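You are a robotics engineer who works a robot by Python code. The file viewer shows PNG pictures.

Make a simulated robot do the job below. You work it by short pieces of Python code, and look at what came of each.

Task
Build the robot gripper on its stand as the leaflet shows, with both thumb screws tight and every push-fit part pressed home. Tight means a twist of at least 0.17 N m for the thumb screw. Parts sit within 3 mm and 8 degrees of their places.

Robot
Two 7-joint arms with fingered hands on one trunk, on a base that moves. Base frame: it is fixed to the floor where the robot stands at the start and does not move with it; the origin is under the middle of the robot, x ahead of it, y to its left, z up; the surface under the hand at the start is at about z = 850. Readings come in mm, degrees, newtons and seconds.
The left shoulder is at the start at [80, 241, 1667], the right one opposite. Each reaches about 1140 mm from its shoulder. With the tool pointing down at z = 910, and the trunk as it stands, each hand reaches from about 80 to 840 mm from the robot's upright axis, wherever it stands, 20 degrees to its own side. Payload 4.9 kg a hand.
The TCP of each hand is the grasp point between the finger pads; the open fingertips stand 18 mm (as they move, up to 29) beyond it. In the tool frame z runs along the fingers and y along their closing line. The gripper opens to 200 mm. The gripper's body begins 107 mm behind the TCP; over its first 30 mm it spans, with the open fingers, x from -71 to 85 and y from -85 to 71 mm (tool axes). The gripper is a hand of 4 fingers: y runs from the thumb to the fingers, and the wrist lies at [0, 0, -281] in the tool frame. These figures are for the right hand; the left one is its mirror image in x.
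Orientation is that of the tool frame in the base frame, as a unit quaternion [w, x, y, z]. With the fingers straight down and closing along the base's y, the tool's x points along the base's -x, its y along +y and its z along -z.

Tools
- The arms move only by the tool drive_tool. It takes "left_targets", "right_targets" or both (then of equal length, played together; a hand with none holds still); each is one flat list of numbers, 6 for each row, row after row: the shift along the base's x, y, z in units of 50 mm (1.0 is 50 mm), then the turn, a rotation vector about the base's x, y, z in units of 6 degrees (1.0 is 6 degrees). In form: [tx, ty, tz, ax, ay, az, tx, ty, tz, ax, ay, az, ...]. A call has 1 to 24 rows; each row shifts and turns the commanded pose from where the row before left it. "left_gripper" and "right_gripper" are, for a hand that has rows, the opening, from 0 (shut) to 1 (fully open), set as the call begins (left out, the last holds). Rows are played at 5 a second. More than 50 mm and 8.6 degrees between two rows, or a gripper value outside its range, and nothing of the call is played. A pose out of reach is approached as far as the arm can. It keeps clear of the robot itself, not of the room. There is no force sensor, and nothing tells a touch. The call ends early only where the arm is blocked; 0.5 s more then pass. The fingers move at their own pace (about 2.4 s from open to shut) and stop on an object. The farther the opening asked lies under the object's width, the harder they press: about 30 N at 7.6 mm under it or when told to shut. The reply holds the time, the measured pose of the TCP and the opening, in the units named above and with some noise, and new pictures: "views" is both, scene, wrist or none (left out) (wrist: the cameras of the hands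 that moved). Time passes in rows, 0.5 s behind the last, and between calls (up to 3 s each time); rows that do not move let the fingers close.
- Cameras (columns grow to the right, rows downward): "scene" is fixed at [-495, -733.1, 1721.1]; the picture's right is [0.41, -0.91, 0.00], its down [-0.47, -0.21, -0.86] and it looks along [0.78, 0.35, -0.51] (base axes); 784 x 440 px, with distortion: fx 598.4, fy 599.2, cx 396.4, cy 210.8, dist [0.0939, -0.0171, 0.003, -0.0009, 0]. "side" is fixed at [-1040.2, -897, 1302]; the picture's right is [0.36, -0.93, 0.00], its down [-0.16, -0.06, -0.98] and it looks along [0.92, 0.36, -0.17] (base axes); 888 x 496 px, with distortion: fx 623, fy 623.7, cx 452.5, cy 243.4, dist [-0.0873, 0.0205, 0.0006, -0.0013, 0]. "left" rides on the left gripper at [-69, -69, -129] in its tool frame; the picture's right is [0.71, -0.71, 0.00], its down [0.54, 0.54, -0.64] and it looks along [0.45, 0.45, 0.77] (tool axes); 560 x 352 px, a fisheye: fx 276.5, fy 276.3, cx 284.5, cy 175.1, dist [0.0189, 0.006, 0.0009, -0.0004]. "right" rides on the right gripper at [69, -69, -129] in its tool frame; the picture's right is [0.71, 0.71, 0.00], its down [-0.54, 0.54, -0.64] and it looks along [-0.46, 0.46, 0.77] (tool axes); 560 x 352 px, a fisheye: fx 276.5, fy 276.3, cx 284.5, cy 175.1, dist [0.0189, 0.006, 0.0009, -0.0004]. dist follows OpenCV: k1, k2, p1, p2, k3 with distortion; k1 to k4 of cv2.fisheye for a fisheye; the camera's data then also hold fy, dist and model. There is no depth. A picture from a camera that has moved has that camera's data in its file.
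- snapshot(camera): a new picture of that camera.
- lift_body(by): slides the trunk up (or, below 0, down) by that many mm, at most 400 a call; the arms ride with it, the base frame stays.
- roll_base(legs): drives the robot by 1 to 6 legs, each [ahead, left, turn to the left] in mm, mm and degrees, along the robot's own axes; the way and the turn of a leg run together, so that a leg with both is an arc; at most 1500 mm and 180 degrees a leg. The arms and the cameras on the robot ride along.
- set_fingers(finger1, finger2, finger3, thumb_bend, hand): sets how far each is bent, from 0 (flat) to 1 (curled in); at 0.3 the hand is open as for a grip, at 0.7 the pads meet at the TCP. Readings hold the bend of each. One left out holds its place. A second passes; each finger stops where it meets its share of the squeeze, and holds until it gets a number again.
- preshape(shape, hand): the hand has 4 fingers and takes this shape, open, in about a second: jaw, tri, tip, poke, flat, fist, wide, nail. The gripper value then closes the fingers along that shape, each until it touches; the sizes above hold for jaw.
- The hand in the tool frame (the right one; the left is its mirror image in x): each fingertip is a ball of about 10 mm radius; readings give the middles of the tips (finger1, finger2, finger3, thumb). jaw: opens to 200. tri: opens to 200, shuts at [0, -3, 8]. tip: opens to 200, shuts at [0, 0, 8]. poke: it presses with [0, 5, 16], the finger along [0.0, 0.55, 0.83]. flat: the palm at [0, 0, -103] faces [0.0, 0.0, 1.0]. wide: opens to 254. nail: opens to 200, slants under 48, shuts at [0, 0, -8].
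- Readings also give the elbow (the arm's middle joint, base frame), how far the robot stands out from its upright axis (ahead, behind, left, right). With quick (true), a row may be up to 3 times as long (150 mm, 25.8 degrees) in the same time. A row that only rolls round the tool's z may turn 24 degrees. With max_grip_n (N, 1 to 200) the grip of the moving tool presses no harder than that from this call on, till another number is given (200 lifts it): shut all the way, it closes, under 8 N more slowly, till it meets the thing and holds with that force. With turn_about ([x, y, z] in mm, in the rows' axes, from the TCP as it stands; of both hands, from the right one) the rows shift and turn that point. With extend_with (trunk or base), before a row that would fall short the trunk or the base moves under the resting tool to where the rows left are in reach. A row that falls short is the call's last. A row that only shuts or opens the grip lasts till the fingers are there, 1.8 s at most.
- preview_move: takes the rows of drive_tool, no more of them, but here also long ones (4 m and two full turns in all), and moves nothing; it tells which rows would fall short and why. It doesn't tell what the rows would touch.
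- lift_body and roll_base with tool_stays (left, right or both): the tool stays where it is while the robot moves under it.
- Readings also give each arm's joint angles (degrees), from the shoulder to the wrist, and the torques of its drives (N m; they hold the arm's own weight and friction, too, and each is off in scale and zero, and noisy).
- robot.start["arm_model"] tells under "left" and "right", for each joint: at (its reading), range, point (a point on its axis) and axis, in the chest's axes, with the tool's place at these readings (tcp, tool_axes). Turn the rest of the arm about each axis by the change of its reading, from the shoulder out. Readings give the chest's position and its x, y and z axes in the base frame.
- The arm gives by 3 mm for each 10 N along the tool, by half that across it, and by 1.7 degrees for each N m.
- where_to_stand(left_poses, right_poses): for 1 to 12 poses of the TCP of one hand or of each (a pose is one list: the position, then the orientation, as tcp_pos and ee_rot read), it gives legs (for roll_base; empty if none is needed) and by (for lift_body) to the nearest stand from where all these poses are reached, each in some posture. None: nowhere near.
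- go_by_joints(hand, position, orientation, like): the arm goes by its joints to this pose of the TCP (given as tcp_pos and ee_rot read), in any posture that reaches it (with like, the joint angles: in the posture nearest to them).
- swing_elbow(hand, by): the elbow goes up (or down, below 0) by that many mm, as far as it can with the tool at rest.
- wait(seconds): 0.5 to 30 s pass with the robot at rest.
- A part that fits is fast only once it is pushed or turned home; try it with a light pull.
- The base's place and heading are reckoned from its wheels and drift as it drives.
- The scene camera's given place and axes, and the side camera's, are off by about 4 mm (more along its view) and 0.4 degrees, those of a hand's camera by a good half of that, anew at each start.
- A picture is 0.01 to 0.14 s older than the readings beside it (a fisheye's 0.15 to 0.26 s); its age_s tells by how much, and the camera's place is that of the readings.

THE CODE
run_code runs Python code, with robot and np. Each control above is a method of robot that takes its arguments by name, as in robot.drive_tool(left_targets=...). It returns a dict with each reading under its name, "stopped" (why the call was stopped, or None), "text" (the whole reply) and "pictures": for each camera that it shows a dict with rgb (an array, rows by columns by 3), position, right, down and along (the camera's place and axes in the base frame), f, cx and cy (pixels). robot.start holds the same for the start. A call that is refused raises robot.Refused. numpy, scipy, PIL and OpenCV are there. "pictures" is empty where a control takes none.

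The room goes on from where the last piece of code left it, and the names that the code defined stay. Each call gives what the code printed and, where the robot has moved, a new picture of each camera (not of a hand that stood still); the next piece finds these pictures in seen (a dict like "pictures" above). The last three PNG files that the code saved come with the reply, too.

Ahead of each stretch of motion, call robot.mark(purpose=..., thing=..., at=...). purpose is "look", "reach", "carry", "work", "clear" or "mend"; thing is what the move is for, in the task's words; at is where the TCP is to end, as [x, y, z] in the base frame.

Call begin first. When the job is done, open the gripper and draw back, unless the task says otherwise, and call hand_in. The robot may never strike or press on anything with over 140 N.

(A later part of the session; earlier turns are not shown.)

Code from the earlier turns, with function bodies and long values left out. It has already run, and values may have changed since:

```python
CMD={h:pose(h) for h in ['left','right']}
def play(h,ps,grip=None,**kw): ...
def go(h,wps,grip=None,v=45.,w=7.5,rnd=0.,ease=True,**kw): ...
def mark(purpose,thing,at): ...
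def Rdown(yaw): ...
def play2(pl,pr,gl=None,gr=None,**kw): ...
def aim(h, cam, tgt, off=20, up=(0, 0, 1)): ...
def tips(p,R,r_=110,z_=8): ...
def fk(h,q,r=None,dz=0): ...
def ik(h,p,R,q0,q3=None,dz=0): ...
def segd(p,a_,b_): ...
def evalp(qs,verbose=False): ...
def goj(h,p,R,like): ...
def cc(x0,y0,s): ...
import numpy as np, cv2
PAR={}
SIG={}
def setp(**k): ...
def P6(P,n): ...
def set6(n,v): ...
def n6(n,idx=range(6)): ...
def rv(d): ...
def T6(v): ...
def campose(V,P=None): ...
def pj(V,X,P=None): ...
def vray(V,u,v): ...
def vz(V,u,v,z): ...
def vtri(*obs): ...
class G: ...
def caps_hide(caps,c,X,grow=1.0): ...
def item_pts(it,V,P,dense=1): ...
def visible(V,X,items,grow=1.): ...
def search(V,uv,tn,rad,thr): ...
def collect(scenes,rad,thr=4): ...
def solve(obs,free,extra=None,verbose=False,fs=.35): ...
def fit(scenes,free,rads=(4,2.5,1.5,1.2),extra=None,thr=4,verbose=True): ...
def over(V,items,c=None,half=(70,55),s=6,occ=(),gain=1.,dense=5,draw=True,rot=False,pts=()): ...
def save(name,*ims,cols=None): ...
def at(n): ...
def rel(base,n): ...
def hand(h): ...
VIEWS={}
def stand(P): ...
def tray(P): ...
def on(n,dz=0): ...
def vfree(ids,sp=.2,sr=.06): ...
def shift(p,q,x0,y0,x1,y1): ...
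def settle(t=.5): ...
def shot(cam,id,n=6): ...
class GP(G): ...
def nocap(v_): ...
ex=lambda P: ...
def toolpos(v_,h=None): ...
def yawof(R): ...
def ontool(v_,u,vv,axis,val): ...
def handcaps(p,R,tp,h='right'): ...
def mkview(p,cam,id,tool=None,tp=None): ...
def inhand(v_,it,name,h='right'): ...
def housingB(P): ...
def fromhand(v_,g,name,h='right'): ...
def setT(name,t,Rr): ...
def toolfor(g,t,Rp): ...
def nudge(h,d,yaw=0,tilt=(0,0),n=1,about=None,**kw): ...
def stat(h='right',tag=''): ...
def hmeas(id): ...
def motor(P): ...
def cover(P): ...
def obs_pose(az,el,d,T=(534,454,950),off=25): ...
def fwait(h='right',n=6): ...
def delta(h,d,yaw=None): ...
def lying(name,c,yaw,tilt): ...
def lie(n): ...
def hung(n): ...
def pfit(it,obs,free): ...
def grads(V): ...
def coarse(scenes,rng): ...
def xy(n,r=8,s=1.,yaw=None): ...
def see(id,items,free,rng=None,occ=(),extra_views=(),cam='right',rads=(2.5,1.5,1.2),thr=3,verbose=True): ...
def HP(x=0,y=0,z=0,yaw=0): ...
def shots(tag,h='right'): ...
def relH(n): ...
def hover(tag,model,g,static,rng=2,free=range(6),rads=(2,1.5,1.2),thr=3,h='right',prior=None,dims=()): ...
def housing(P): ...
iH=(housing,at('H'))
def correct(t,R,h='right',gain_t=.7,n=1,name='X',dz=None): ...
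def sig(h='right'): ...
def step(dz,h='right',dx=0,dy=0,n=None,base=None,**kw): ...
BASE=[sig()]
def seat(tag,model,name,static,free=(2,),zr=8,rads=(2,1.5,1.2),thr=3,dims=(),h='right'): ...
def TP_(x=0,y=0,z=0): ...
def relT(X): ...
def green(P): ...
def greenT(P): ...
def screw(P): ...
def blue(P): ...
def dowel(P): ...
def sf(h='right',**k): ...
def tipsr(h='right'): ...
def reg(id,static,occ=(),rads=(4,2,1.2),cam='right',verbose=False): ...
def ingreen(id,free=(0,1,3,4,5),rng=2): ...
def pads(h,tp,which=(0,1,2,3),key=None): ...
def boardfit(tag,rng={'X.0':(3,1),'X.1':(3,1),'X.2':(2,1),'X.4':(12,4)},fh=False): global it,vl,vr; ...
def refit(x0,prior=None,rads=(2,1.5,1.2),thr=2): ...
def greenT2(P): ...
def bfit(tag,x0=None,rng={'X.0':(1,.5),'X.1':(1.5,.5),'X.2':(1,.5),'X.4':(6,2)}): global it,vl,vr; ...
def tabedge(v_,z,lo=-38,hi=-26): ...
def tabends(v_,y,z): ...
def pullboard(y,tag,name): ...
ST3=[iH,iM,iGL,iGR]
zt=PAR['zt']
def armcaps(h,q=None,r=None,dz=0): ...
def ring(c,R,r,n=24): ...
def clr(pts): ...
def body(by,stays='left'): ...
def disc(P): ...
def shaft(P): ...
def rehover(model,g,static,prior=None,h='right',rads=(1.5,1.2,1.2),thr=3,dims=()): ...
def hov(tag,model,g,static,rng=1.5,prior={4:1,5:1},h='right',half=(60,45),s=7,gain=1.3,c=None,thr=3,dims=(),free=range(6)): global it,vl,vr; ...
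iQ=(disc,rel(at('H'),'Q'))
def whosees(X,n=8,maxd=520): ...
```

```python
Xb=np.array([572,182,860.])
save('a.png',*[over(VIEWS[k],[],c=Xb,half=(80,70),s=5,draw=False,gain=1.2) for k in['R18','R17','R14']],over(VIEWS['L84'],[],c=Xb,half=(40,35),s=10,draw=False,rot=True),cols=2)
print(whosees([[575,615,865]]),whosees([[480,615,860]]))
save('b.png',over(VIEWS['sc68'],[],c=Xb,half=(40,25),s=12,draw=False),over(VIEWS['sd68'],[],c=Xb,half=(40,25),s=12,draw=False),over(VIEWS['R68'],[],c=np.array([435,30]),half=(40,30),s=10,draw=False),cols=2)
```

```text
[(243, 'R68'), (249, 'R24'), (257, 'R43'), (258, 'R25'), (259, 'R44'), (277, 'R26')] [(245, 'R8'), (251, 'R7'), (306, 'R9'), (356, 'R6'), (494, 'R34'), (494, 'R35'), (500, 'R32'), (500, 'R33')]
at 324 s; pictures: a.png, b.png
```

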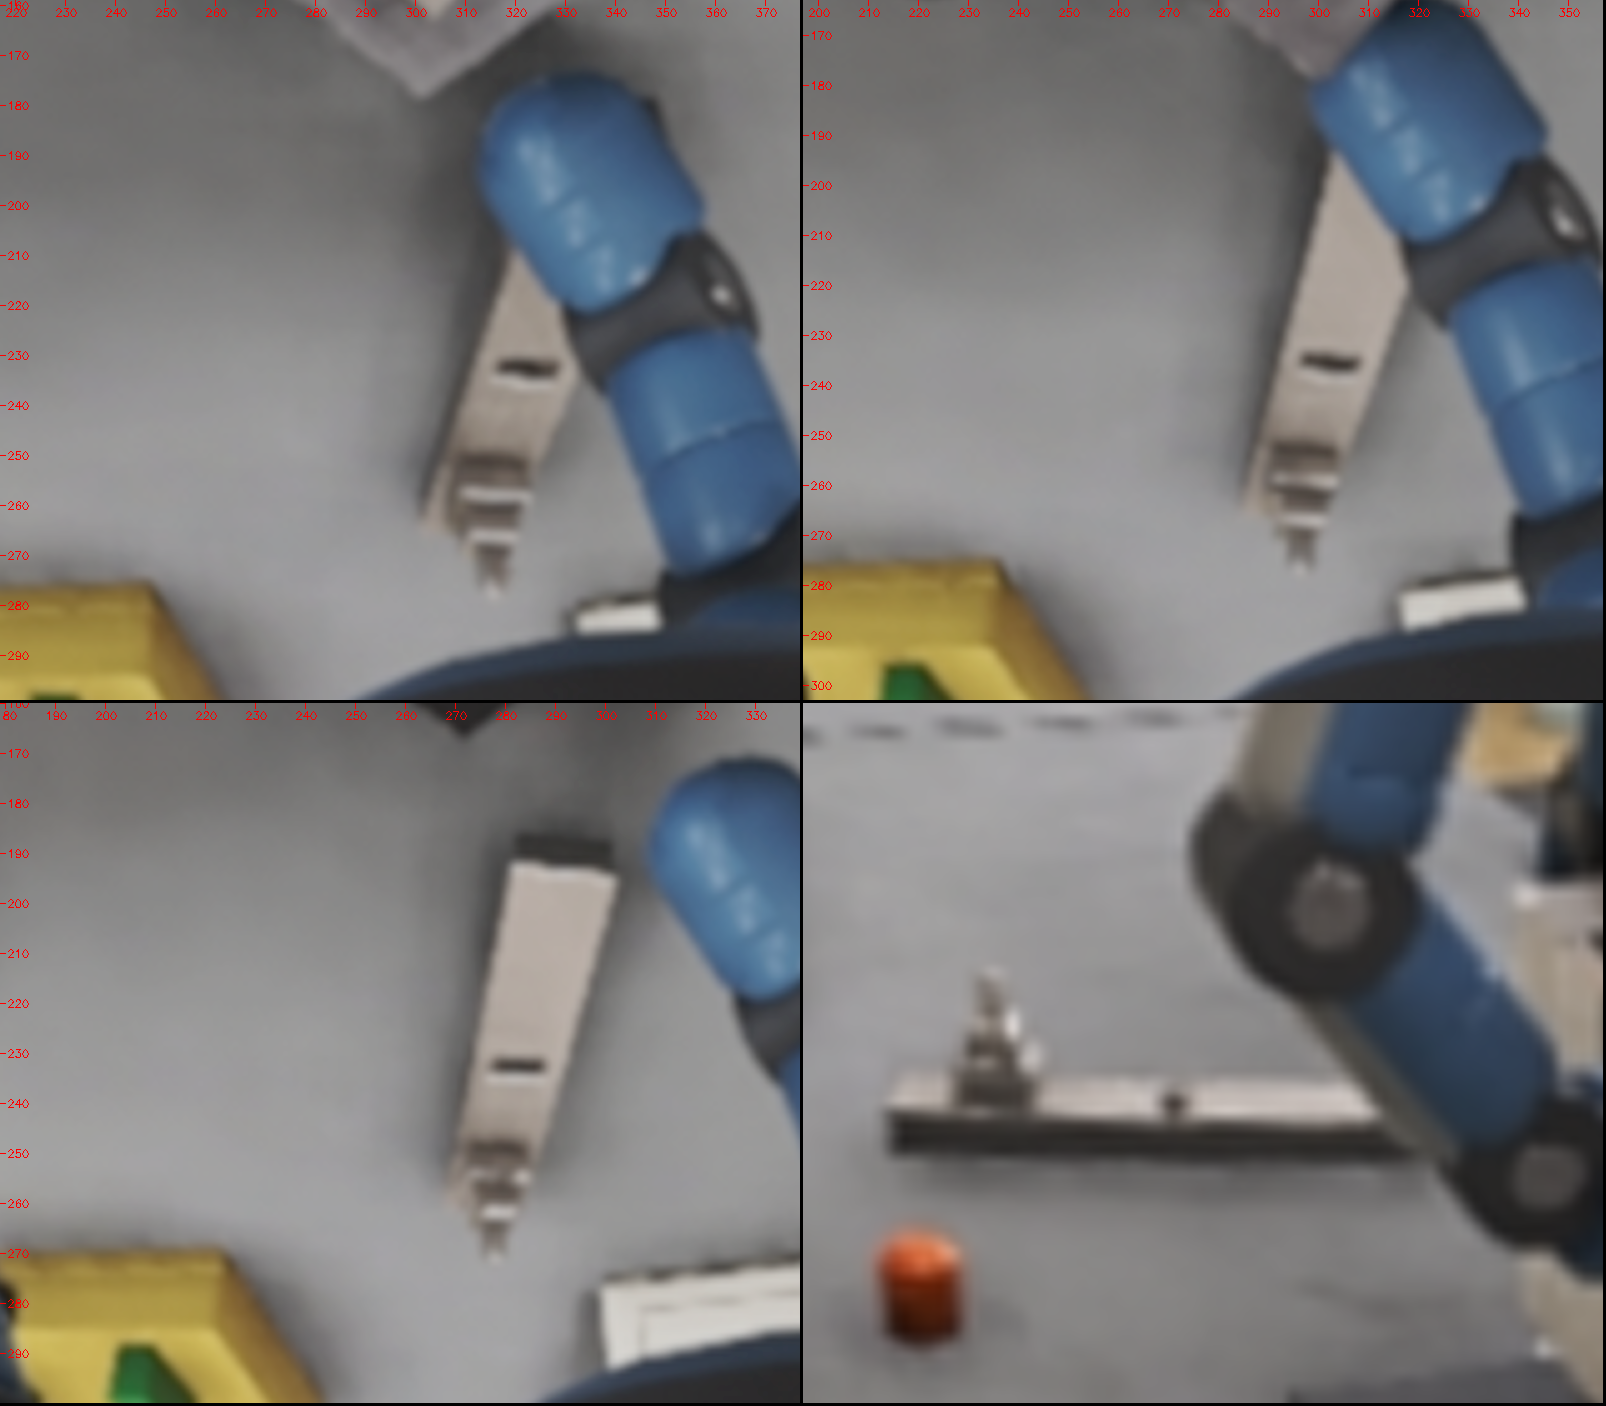

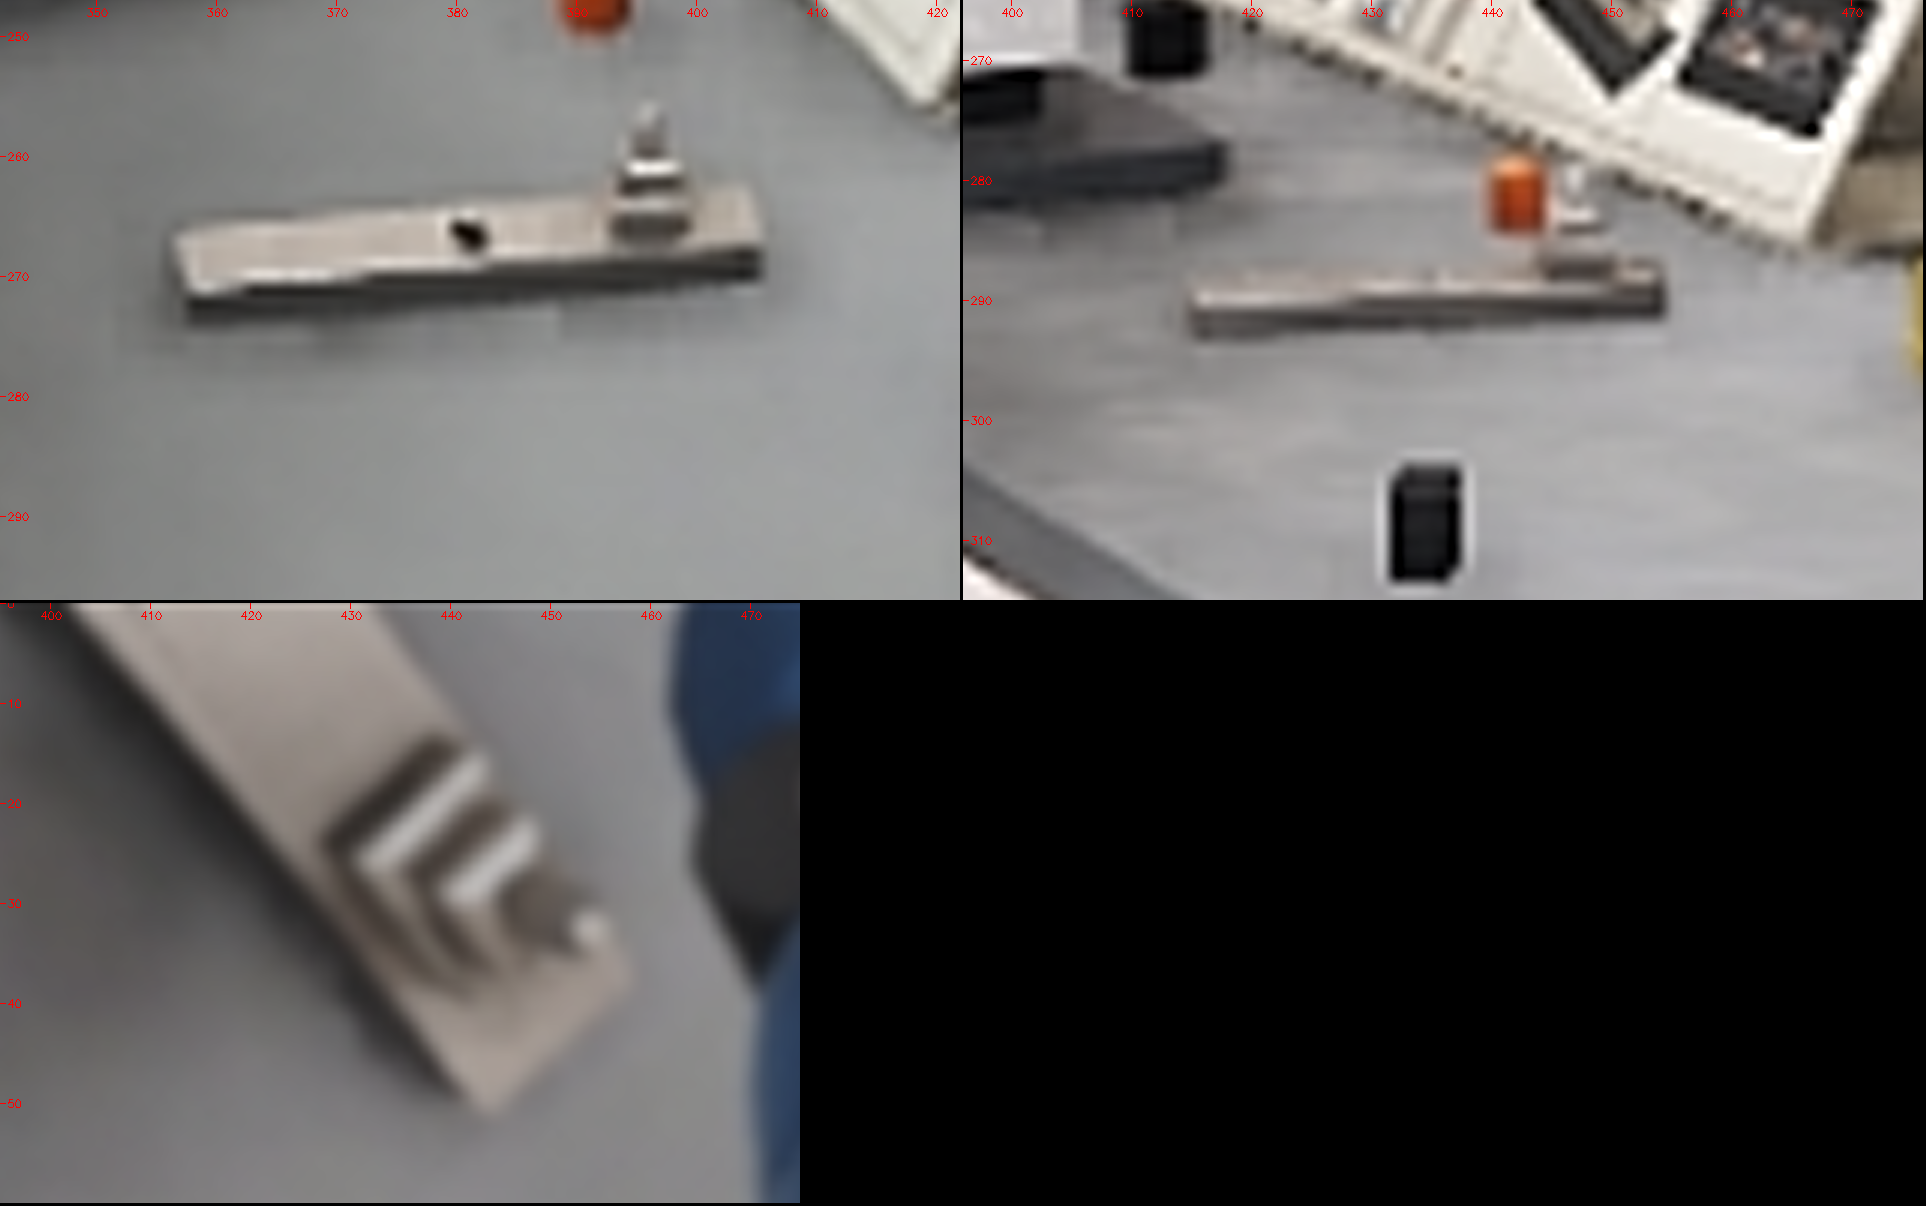

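```python
def post(P,g=None):
    g=g or G();x,t=P['rp'],P['rt'];z1=t+P['rh1'];z2=z1+P['rh2']
    g.block(x-P['ra1'],x+P['ra1'],-P['rb1'],P['rb1'],t,z1,2,1,True,.25);g.block(x-P['ra2'],x+P['ra2'],-P['rb2'],P['rb2'],z1,z2,2,1,False,.3)
    g.cylinder(x,0,z2,z2+P['rh3']-2.5,P['rr'],8,False,False,2);g.circ(x,0,z2+P['rh3'],1.3,6);return g
def bar(P):  # origin: underside, under the slot; +x toward the post
    g=G();l0,l1,w,t=P['rl0'],P['rl1'],P['rw'],P['rt'];g.solid(-l0,l1,-w,w,0,t)
    for z in(0,t):
        for s in(1,-1): g.line((-l0,s*w,z),(l1,s*w,z),12,.04)
        for x in(-l0,l1): g.line((x,-w,z),(x,w,z),4,.2)
    for x in(-l0,l1):
        for s in(1,-1): g.line((x,s*w,0),(x,s*w,t),1,.5)
    g.rect(-P['rsa'],P['rsa'],-P['rsb'],P['rsb'],t,2,.3);return post(P,g)
setp(rl0=57,rl1=57,rw=9,rt=9,rsa=2.9,rsb=5,rp=36,ra1=7,rb1=6,rh1=7,ra2=5,rb2=4,rh2=7,rh3=10,rr=2.6)
r14=VIEWS['R14'];s_=VIEWS['sc68']
a_=vz(r14,282.3,232.3,zt+9);b_=vz(r14,291.5,193,zt+9);print(a_,b_,vz(s_,381,266.5,zt+9),vz(s_,357,269,zt+9),vz(s_,405,265,zt+9))
d=a_-b_;set6('B2',[a_[0],a_[1],0,np.degrees(np.arctan2(d[1],d[0])),0,0]);iB2=(bar,on('B2'));print(P6(PAR,'B2'))
ks=['R14','R17','R18','L84','R45','sc68']
for k in ks[:-1]: 
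    vfree([k],1.5,.2);SIG['v_%s.2'%k]=(PAR['v_%s.2'%k],.7)
sc=[(VIEWS[k],[iB2]) for k in ks]
coarse(sc[:1],xy('B2',3,1,(3,1)))
fit(sc,n6('B2',(0,1,3))+sum([n6('v_'+k,(0,1)) for k in ['R17','R18','R45']],[])+['rl0','rl1','rw','rt','rp'],rads=(3,2,1.5),thr=3)
fit(sc,n6('B2',(0,1,3))+sum([n6('v_'+k,(0,1)) for k in ['R17','R18','R45']],[])+['rl0','rl1','rw','rt','rp','ra1','rb1','rh1','ra2','rb2','rh2','rh3','rsa','rsb'],rads=(1.5,1.2),thr=3)
save('a.png',over(VIEWS['R14'],[iB2],half=(40,55),s=7),over(VIEWS['R17'],[iB2],half=(40,55),s=7),over(VIEWS['L84'],[iB2],half=(35,25),s=12,rot=True),over(s_,[iB2],half=(35,25),s=12),cols=2)
```

```text
[578.35 205.15 860.19] [523.39 221.88 860.19] [579.46 203.96 860.19] [523.02 219.04 860.19] [634.91 185.04 860.19]
[578.35 205.15   0.   -16.93   0.     0.  ]
B2.0=581.88(0.25) B2.1=205.12(0.11) B2.3=-17.00(0.11) v_R17.0=0.11(0.34) v_R17.1=-0.05(0.16) v_R18.0=-1.49(0.35) v_R18.1=1.74(0.17) v_R45.0=-0.62(0.22) v_R45.1=0.06(0.22) rl0=59.20(0.29) rl1=57.59(0.48) rw=9.75(0.07) rt=6.86(0.14) rp=36.55(0.26)
R14:86/0.42 R17:69/0.63 R18:58/0.57 L84:82/0.53 R45:78/0.31 sc68:90/0.29
B2.0=581.81(0.25) B2.1=205.01(0.10) B2.3=-17.17(0.11) v_R17.0=-0.52(0.28) v_R17.1=0.03(0.14) v_R18.0=-1.94(0.29) v_R18.1=1.32(0.16) v_R45.0=-0.55(0.21) v_R45.1=0.10(0.22) rl0=59.08(0.28) rl1=57.69(0.51) rw=9.82(0.07) rt=6.73(0.15) rp=36.52(0.29) ra1=8.34(0.26) rb1=6.77(0.14) rh1=7.61(0.25) ra2=4.76(0.28) rb2=4.87(0.20) rh2=7.48(0.32) rh3=10.04(0.30) rsa=2.41(0.18) rsb=5.59(0.15)
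R14:82/0.29 R17:72/0.29 R18:57/0.37 L84:78/0.44 R45:77/0.26 sc68:91/0.35
at 324 s; pictures: a.png
```

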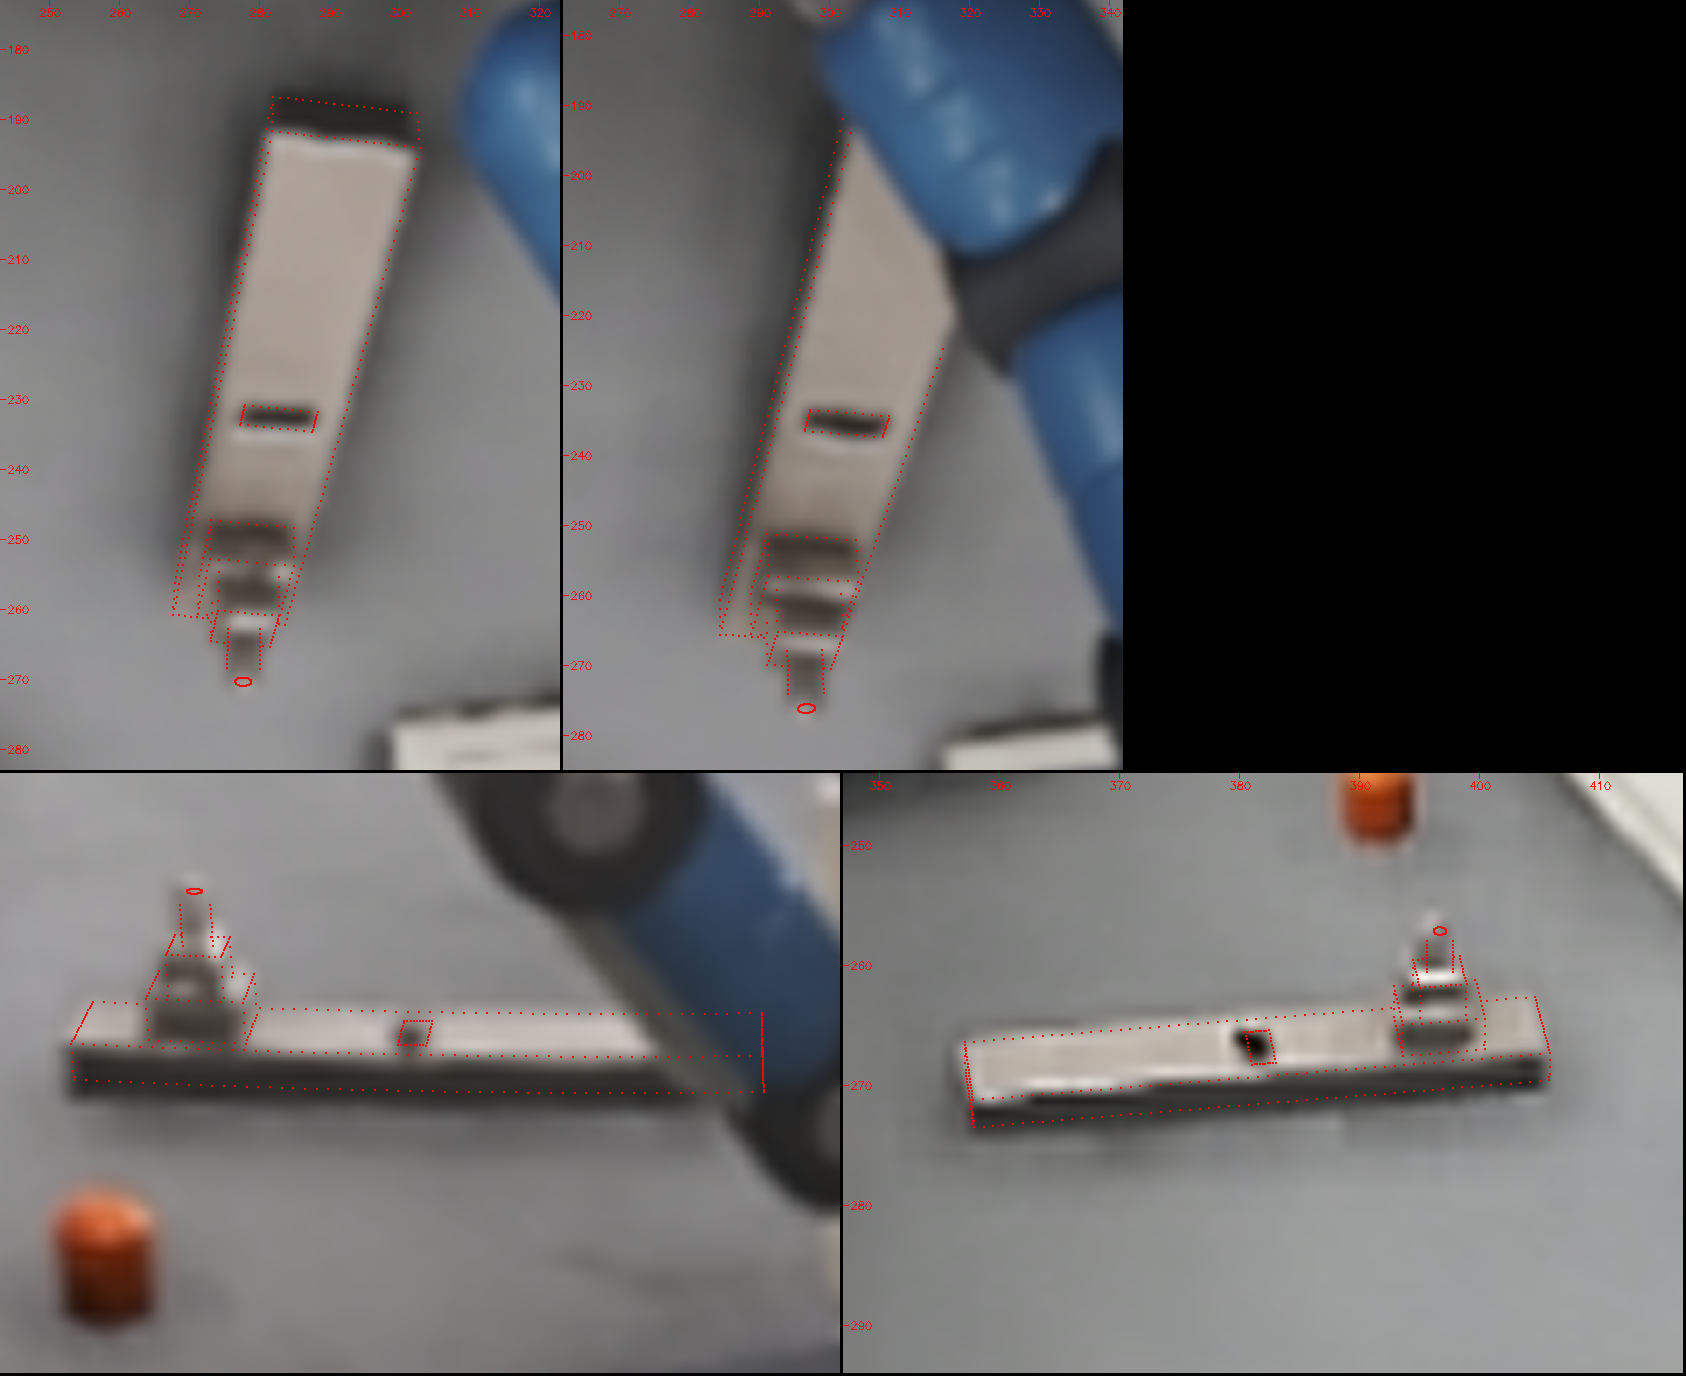

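```python
p,R=CMD['right'];mark('clear','crank disc',[535,450,985])
play('right',[(np.r_[p[:2],936],R),(np.r_[p[:2],939.5],R)]);play('right',[CMD['right']]*2,grip=47.5/200,max_grip_n=200)
go('right',[(np.r_[p[:2],975],R)],v=18,ease=False)
seat('85',disc,'Q',ST3,free=(0,1,2,3),zr=0)
mark('reach','slider',[584,204,856])
go('right',[([540,420,1005],Rdown(6)),([570,290,985],Rdown(45)),([583.5,203,925],Rdown(73)),([583.5,203,895],Rdown(73))],grip=31/200,v=40,rnd=.8);fwait();tipsr();stat()
setp(rt=8.5,rw=9.5);v_=shot('right','R86');coarse([(v_,[iB2])],xy('B2',5,1,(2,1)))
fit([(v_,[iB2])],n6('B2',(0,1,3))+['rl0','rl1','rw','rt','rp','ra1','rb1','rh1','ra2','rb2','rh2','rh3','rsa','rsb'],rads=(2.5,1.5,1.2),thr=3)
save('a.png',over(v_,[iB2],half=(100,80),s=4),over(v_,[iB2],half=(100,80),s=4,draw=False))
```

```text
Q [ 0.78 -0.6  47.65 -0.37  0.    0.  ] {}
[[146.2, 0.0, -14.0], [0.2, 25.3, -8.1], [-145.7, -0.1, -14.3], [0.0, -24.7, -8.2]] [0.0, 0.7, 0.0, 0.59] 30.3
 t 330.5 cmd [583.5 203.  895. ] err [-2.51  3.19  1.4 ] rot [-0.1 -0.  -0.1] gap 30.3 tq [ 0.41 17.93  8.87  4.56 -0.32 -0.28 -0.23]
B2.0=581.72(0.45) B2.1=205.21(0.23) B2.3=-17.15(0.18) rl0=57.99(0.36) rl1=58.41(0.62) rw=9.82(0.10) rt=8.55(0.83) rp=36.11(0.52) ra1=7.61(30.00) rb1=6.95(10.33) rh1=7.64(22.10) ra2=4.11(13.35) rb2=5.66(9.71) rh2=7.87(22.98) rh3=11.11(20.13) rsa=3.20(0.15) rsb=5.72(0.15)
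R86:52/0.12
at 331 s; pictures: scene, right, side, a.png
```

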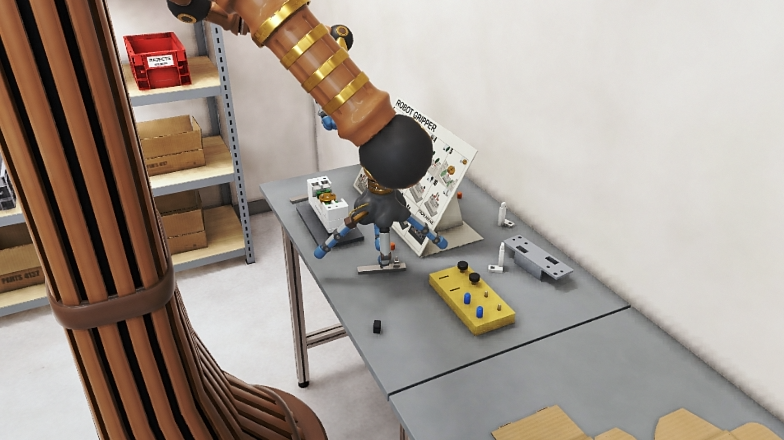

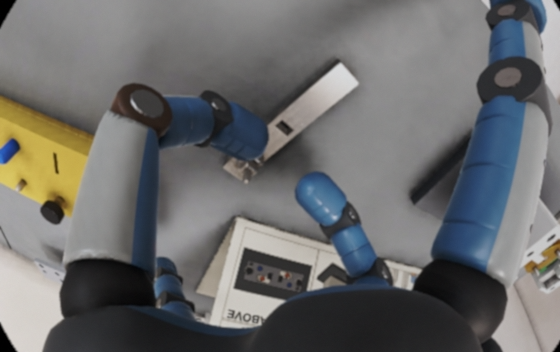

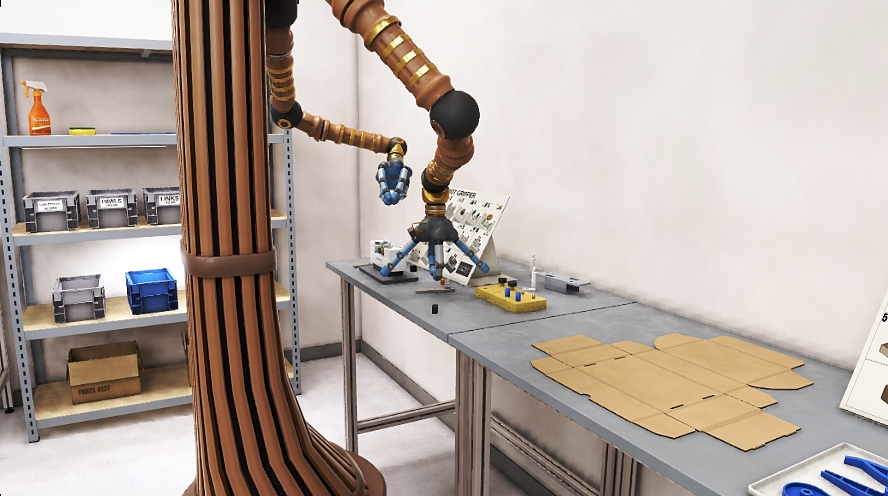

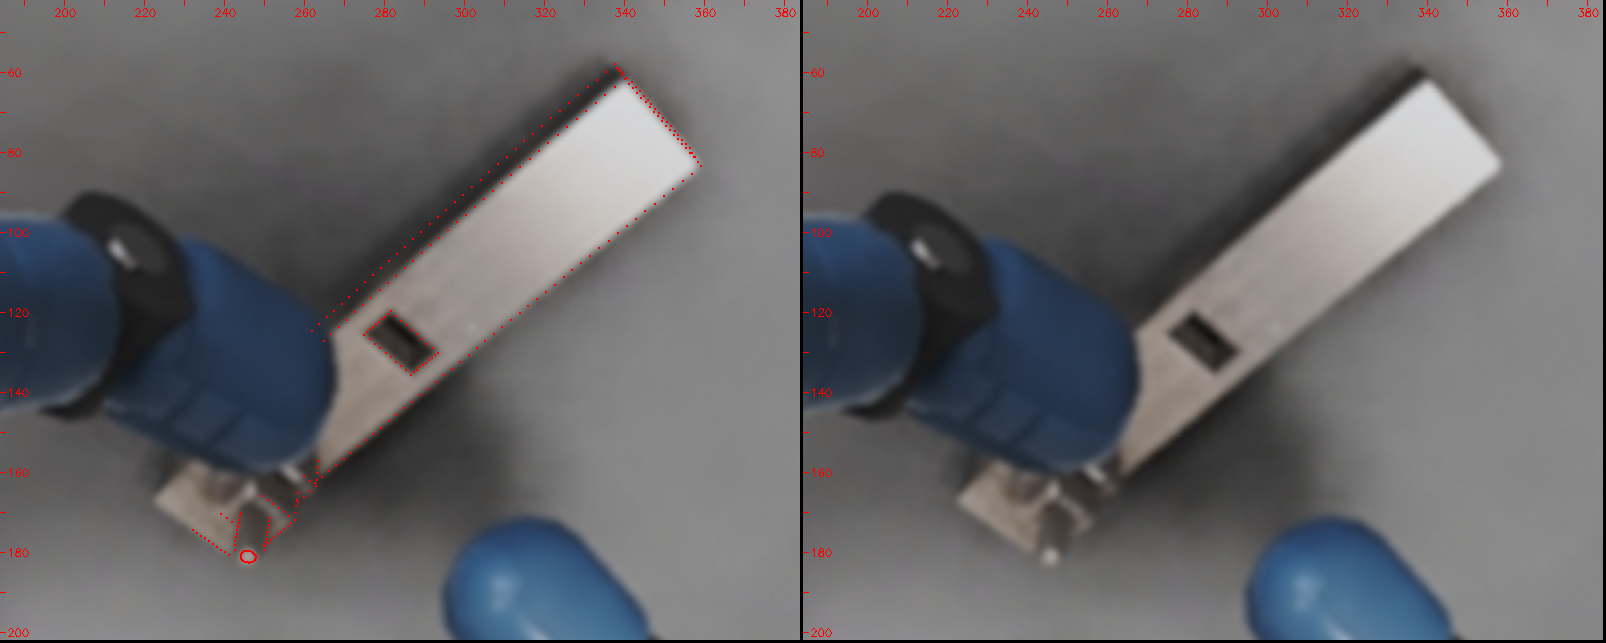

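```python
def handcaps(p,R,tp,h='right'):
    out=[];sx=1 if h=='right' else -1;D=np.array([[sx,0,0],[0,1,0],[-sx,0,0],[0,-1,0.]])
    for t,d in zip(np.array(tp,float),D):
        e=np.cross([0,0,1],d);r=t@d;lat=t@e;nail=t[2]<-3 and r<60
        dr=27. if nail else np.interp(r,[10,43,62,110,146],[16,15,13,-5,-16]);j=np.array([r+dr,t[2]-np.sqrt(29.**2-dr*dr)])
        b=np.array([55.,-112]);v=j-b;L=min(np.linalg.norm(v),104.4);u=v/np.linalg.norm(v)
        a=(63.5**2-41**2+L*L)/(2*L);m=b+u*a+np.array([u[1],-u[0]])*np.sqrt(max(63.5**2-a*a,0))
        f=lambda q:p+R@(d*q[0]+e*lat*(q[1]+112)/120+np.array([0,0,q[1]]))
        out+=[(f(b),f(m),14.),(f(m),f(j),12.),(f(j),f([r+2.4,t[2]-(1 if nail else 2.4)]),12.4)]
    return out
import vis
print(mkview.__globals__ is globals())
setp(ra1=8,rb1=6.3,rh1=7.6,ra2=5,rb2=4.6,rh2=7.6,rh3=10.5,rp=36.2,rl0=58,rl1=58,rw=9.75)
t,Rb=iB2[1](PAR,None);p,Rt=toolpos(VIEWS['R86']);off=p-CMD['right'][0];print(off)
tg=t+Rb@[4,0,0];tg[2]=zt+PAR['rt']-3.5
go('right',[(tg-off+[0,0,10],Rdown(72.85)),(tg-off,Rdown(72.85))],v=12,ease=False);settle()
v_=shot('right','R87');fit([(v_,[iB2])],vfree(['R87'],1.5,.15),rads=(3,1.5,1.2),thr=3,verbose=False);p,Rt=toolpos(v_);print('tool in bar frame',(p-t)@Rb,yawof(Rt),P6(PAR,'v_R87'))
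save('a.png',over(v_,[iB2],half=(100,80),s=5))
```

```text
True
[-1.05  1.95  0.99]
tool in bar frame [ 3.66 -0.1   3.74] 72.81372852499278 [ 1.38  0.36 -0.04  0.05  0.04  0.  ]
at 332 s; pictures: scene, right, side, a.png
```

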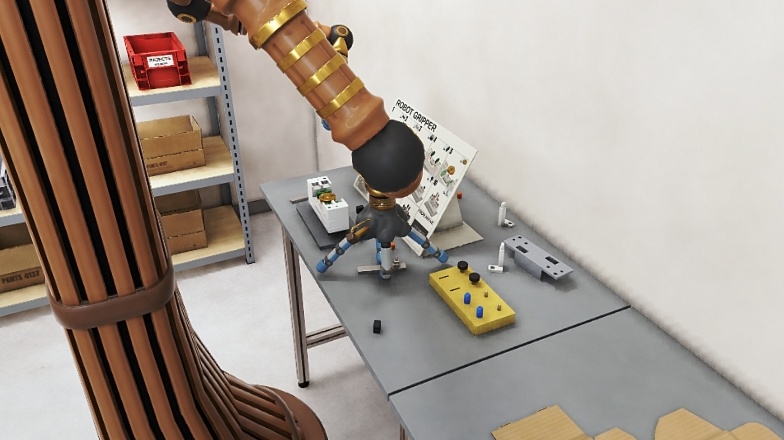

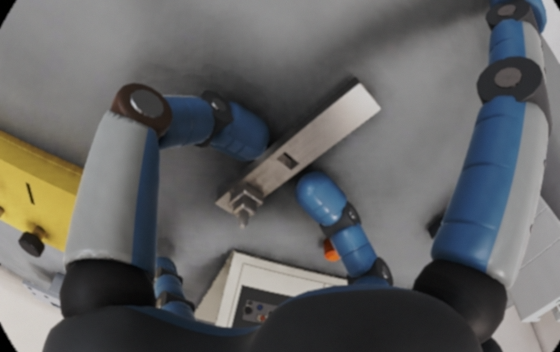

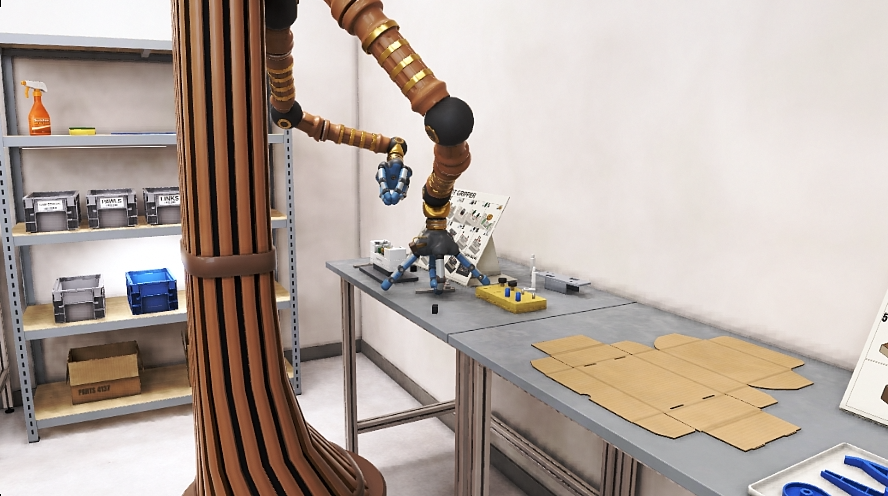

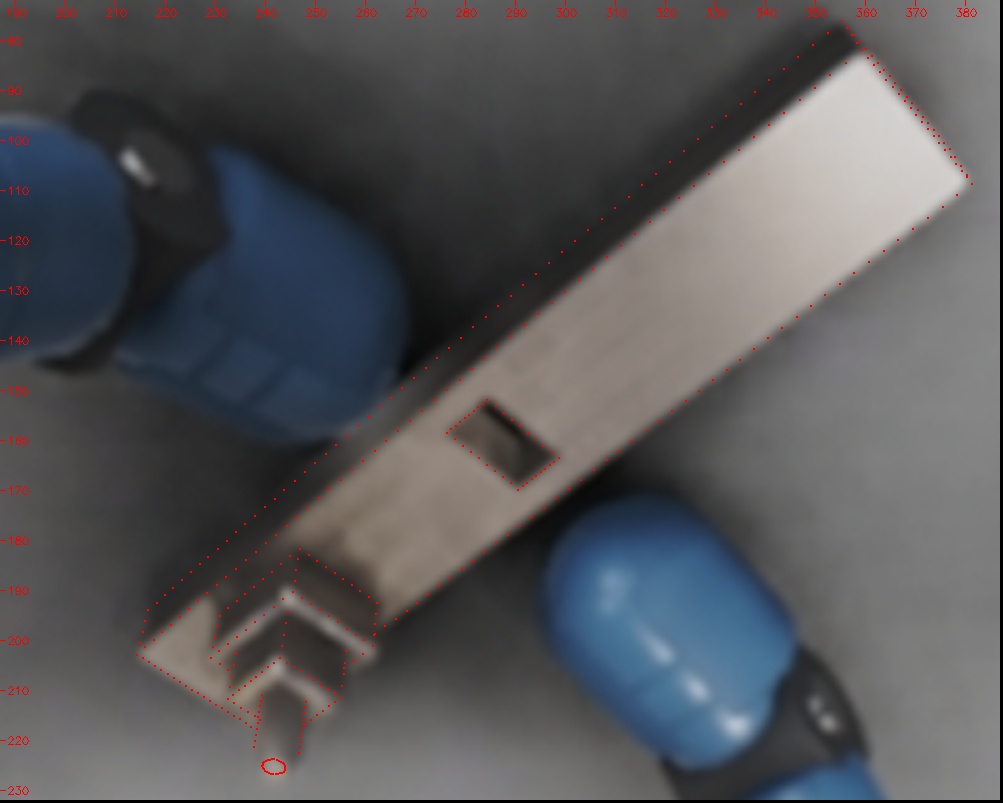

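```python
p,R=CMD['right']
play('right',[(p,R)],grip=0,max_grip_n=5);fwait();tipsr()
mark('carry','slider',HP(13.5,-4,64)[0])
play('right',[(p+[0,0,6],R),(p+[0,0,14],R),(p+[0,0,22],R)]);fwait();tipsr();stat()
v_=shot('right','R88');set6('gB',[0,3.7,-6,-90,0,0]);fromhand(v_,'gB','X');iXb=(bar,at('X'))
coarse([(v_,[iXb])],{**xy('X',3,1),'X.2':(18,1.5)});fit([(v_,[iXb])],n6('X'),rads=(2.5,1.5,1.2),thr=3);inhand(v_,iXb,'gB')
d2=shot('side','sd88',6)
save('a.png',over(v_,[iXb],half=(100,80),s=5),over(d2,[iXb],half=(30,30),s=12,draw=False))
```

```text
[[127.4, 0.0, -0.5], [-0.3, 16.6, -8.2], [-126.8, 0.1, 0.7], [0.4, -16.5, -7.3]] [0.19, 0.73, 0.18, 0.62] 12.7
[[121.3, 0.2, 4.0], [-0.1, 7.8, -8.2], [-122.5, -0.4, 3.9], [0.5, -7.9, -7.3]] [0.22, 0.75, 0.22, 0.65] 0.1
 t 339.0 cmd [586.59 202.08 877.26] err [-2.22  2.25 -0.36] rot [ 0.  -0.1  0.1] gap 0.1 tq [ 1.03 18.73  8.8   4.47 -0.36 -0.22 -0.23]
X.0=580.40(0.14) X.1=205.83(0.18) X.2=850.54(0.33) X.3=-15.77(0.29) X.4=3.93(0.79) X.5=-1.67(0.51)
R88:47/0.20
gB [  0.92   6.31 -25.78 -88.65  -0.32  -4.34]
at 339 s; pictures: scene, right, side, a.png
```

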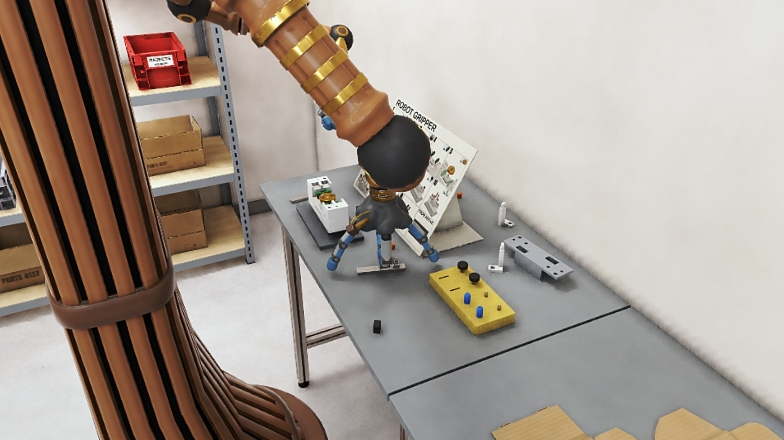

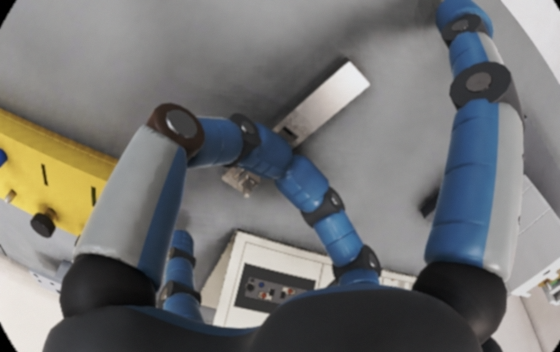

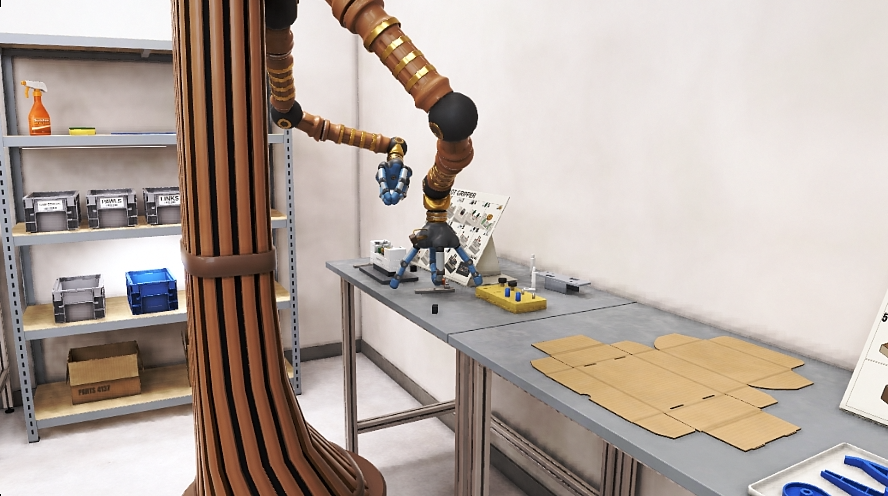

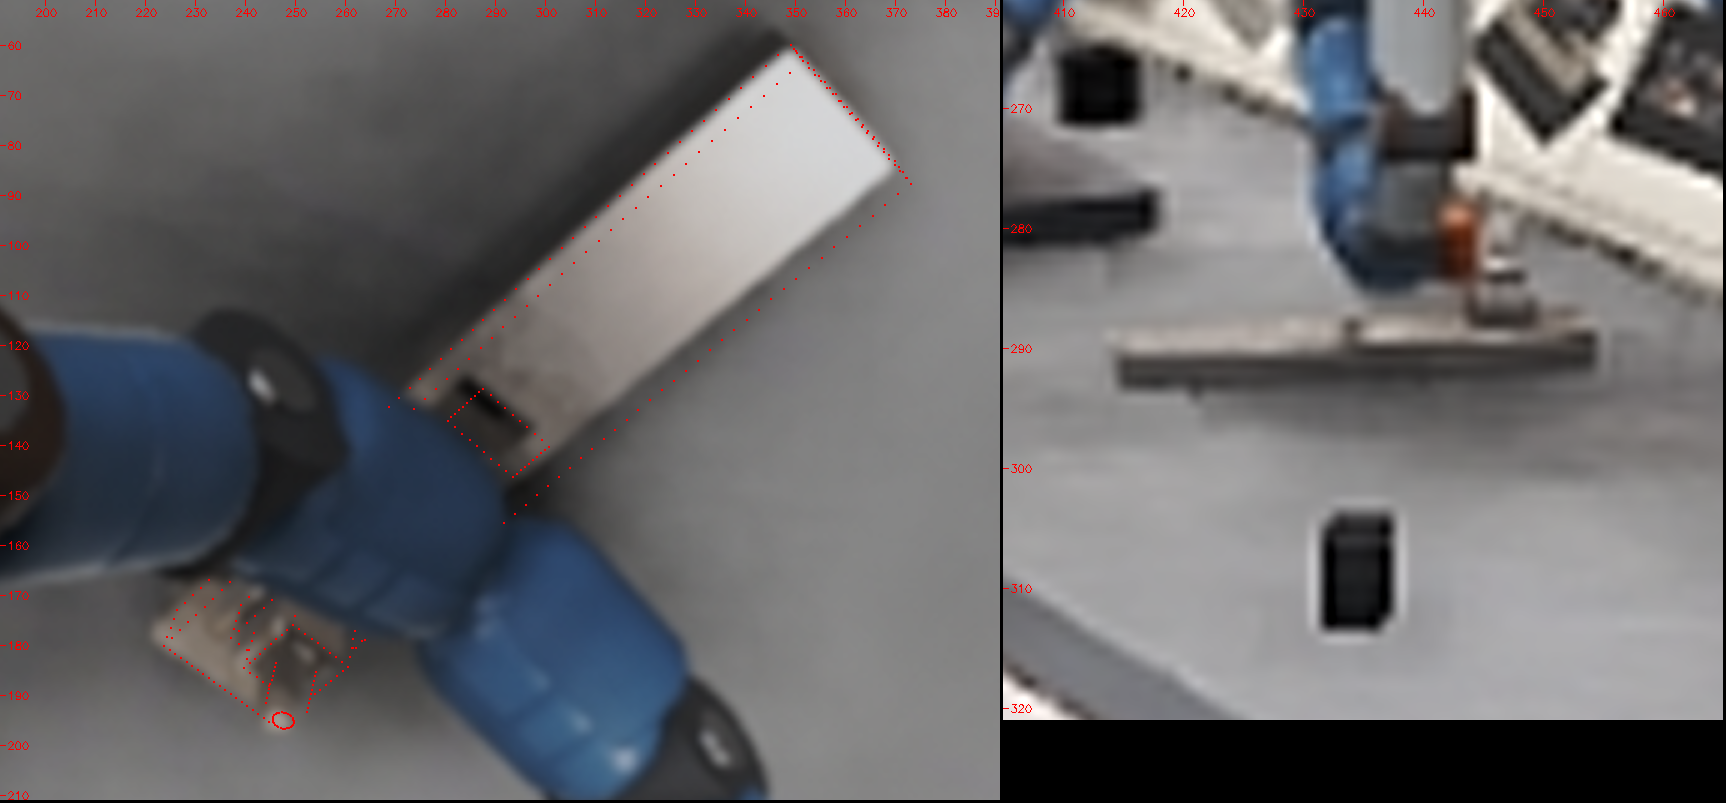

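```python
p,R=CMD['right'];mark('mend','slider',[585.5,204,851])
play('right',[(p,R)],grip=30/200,max_grip_n=200);fwait();tipsr()
v_=shot('right','R89');coarse([(v_,[iB2])],xy('B2',4,1,(3,1)));fit([(v_,[iB2])],n6('B2',(0,1,3)),rads=(2.5,1.5,1.2),thr=3)
t,Rb=iB2[1](PAR,None);p,Rt=toolpos(v_);off=p-CMD['right'][0];print(off)
tg=t+Rb@[4,0,0];tg[2]=853;off[2]=0;Rg=Rdown(PAR['B2.3']+90)
go('right',[(tg-off,Rg)],v=10,ease=False);BASE[0]=sig()
for i in range(5):
    y_,F=step(-3,n=1)
    if y_>4.5: break
tipsr()
v_=shot('right','R90');fit([(v_,[iB2])],vfree(['R90'],1.5,.15),rads=(3,1.5,1.2),thr=3,verbose=False);p,Rt=toolpos(v_);print('tool in bar frame',(p-t)@Rb,yawof(Rt),P6(PAR,'v_R90'))
save('a.png',over(v_,[iB2],half=(100,80),s=5))
```

```text
[[146.6, -0.6, -12.8], [0.1, 23.9, -8.1], [-144.5, 0.4, -11.9], [0.8, -24.7, -8.1]] [0.0, 0.7, 0.0, 0.59] 29.3
B2.0=579.11(0.07) B2.1=202.35(0.06) B2.3=-15.84(0.10)
R89:71/0.17
[-0.46  1.06 -0.91]
cmdz 850.0 z 851.9 yield 1.5 F 0.8 gap 29.3 xyerr [-1.95  1.69] tips [ 0.1 23.9 -8.1] [  0.8 -24.7  -8.1]
cmdz 847.0 z 851.4 yield 4.0 F 3.4 gap 30.4 xyerr [-2.15  3.49] tips [ 0.3 24.8 -8.9] [ -0.2 -23.8  -9.1]
cmdz 844.0 z 850.2 yield 5.8 F 8.1 gap 31.9 xyerr [-0.69  2.36] tips [ 0.3 24.8 -8.9] [ -0.2 -23.8  -9.1]
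[[146.6, -0.6, -12.8], [0.3, 24.8, -8.9], [-144.5, 0.4, -11.9], [-0.2, -23.8, -9.1]] [0.0, 0.71, 0.0, 0.59] 31.9
tool in bar frame [ 4.85  0.9  -2.49] 74.14949315888244 [-0.35 -0.88 -1.15  0.01  0.08  0.01]
at 343 s; pictures: scene, right, side, a.png
```

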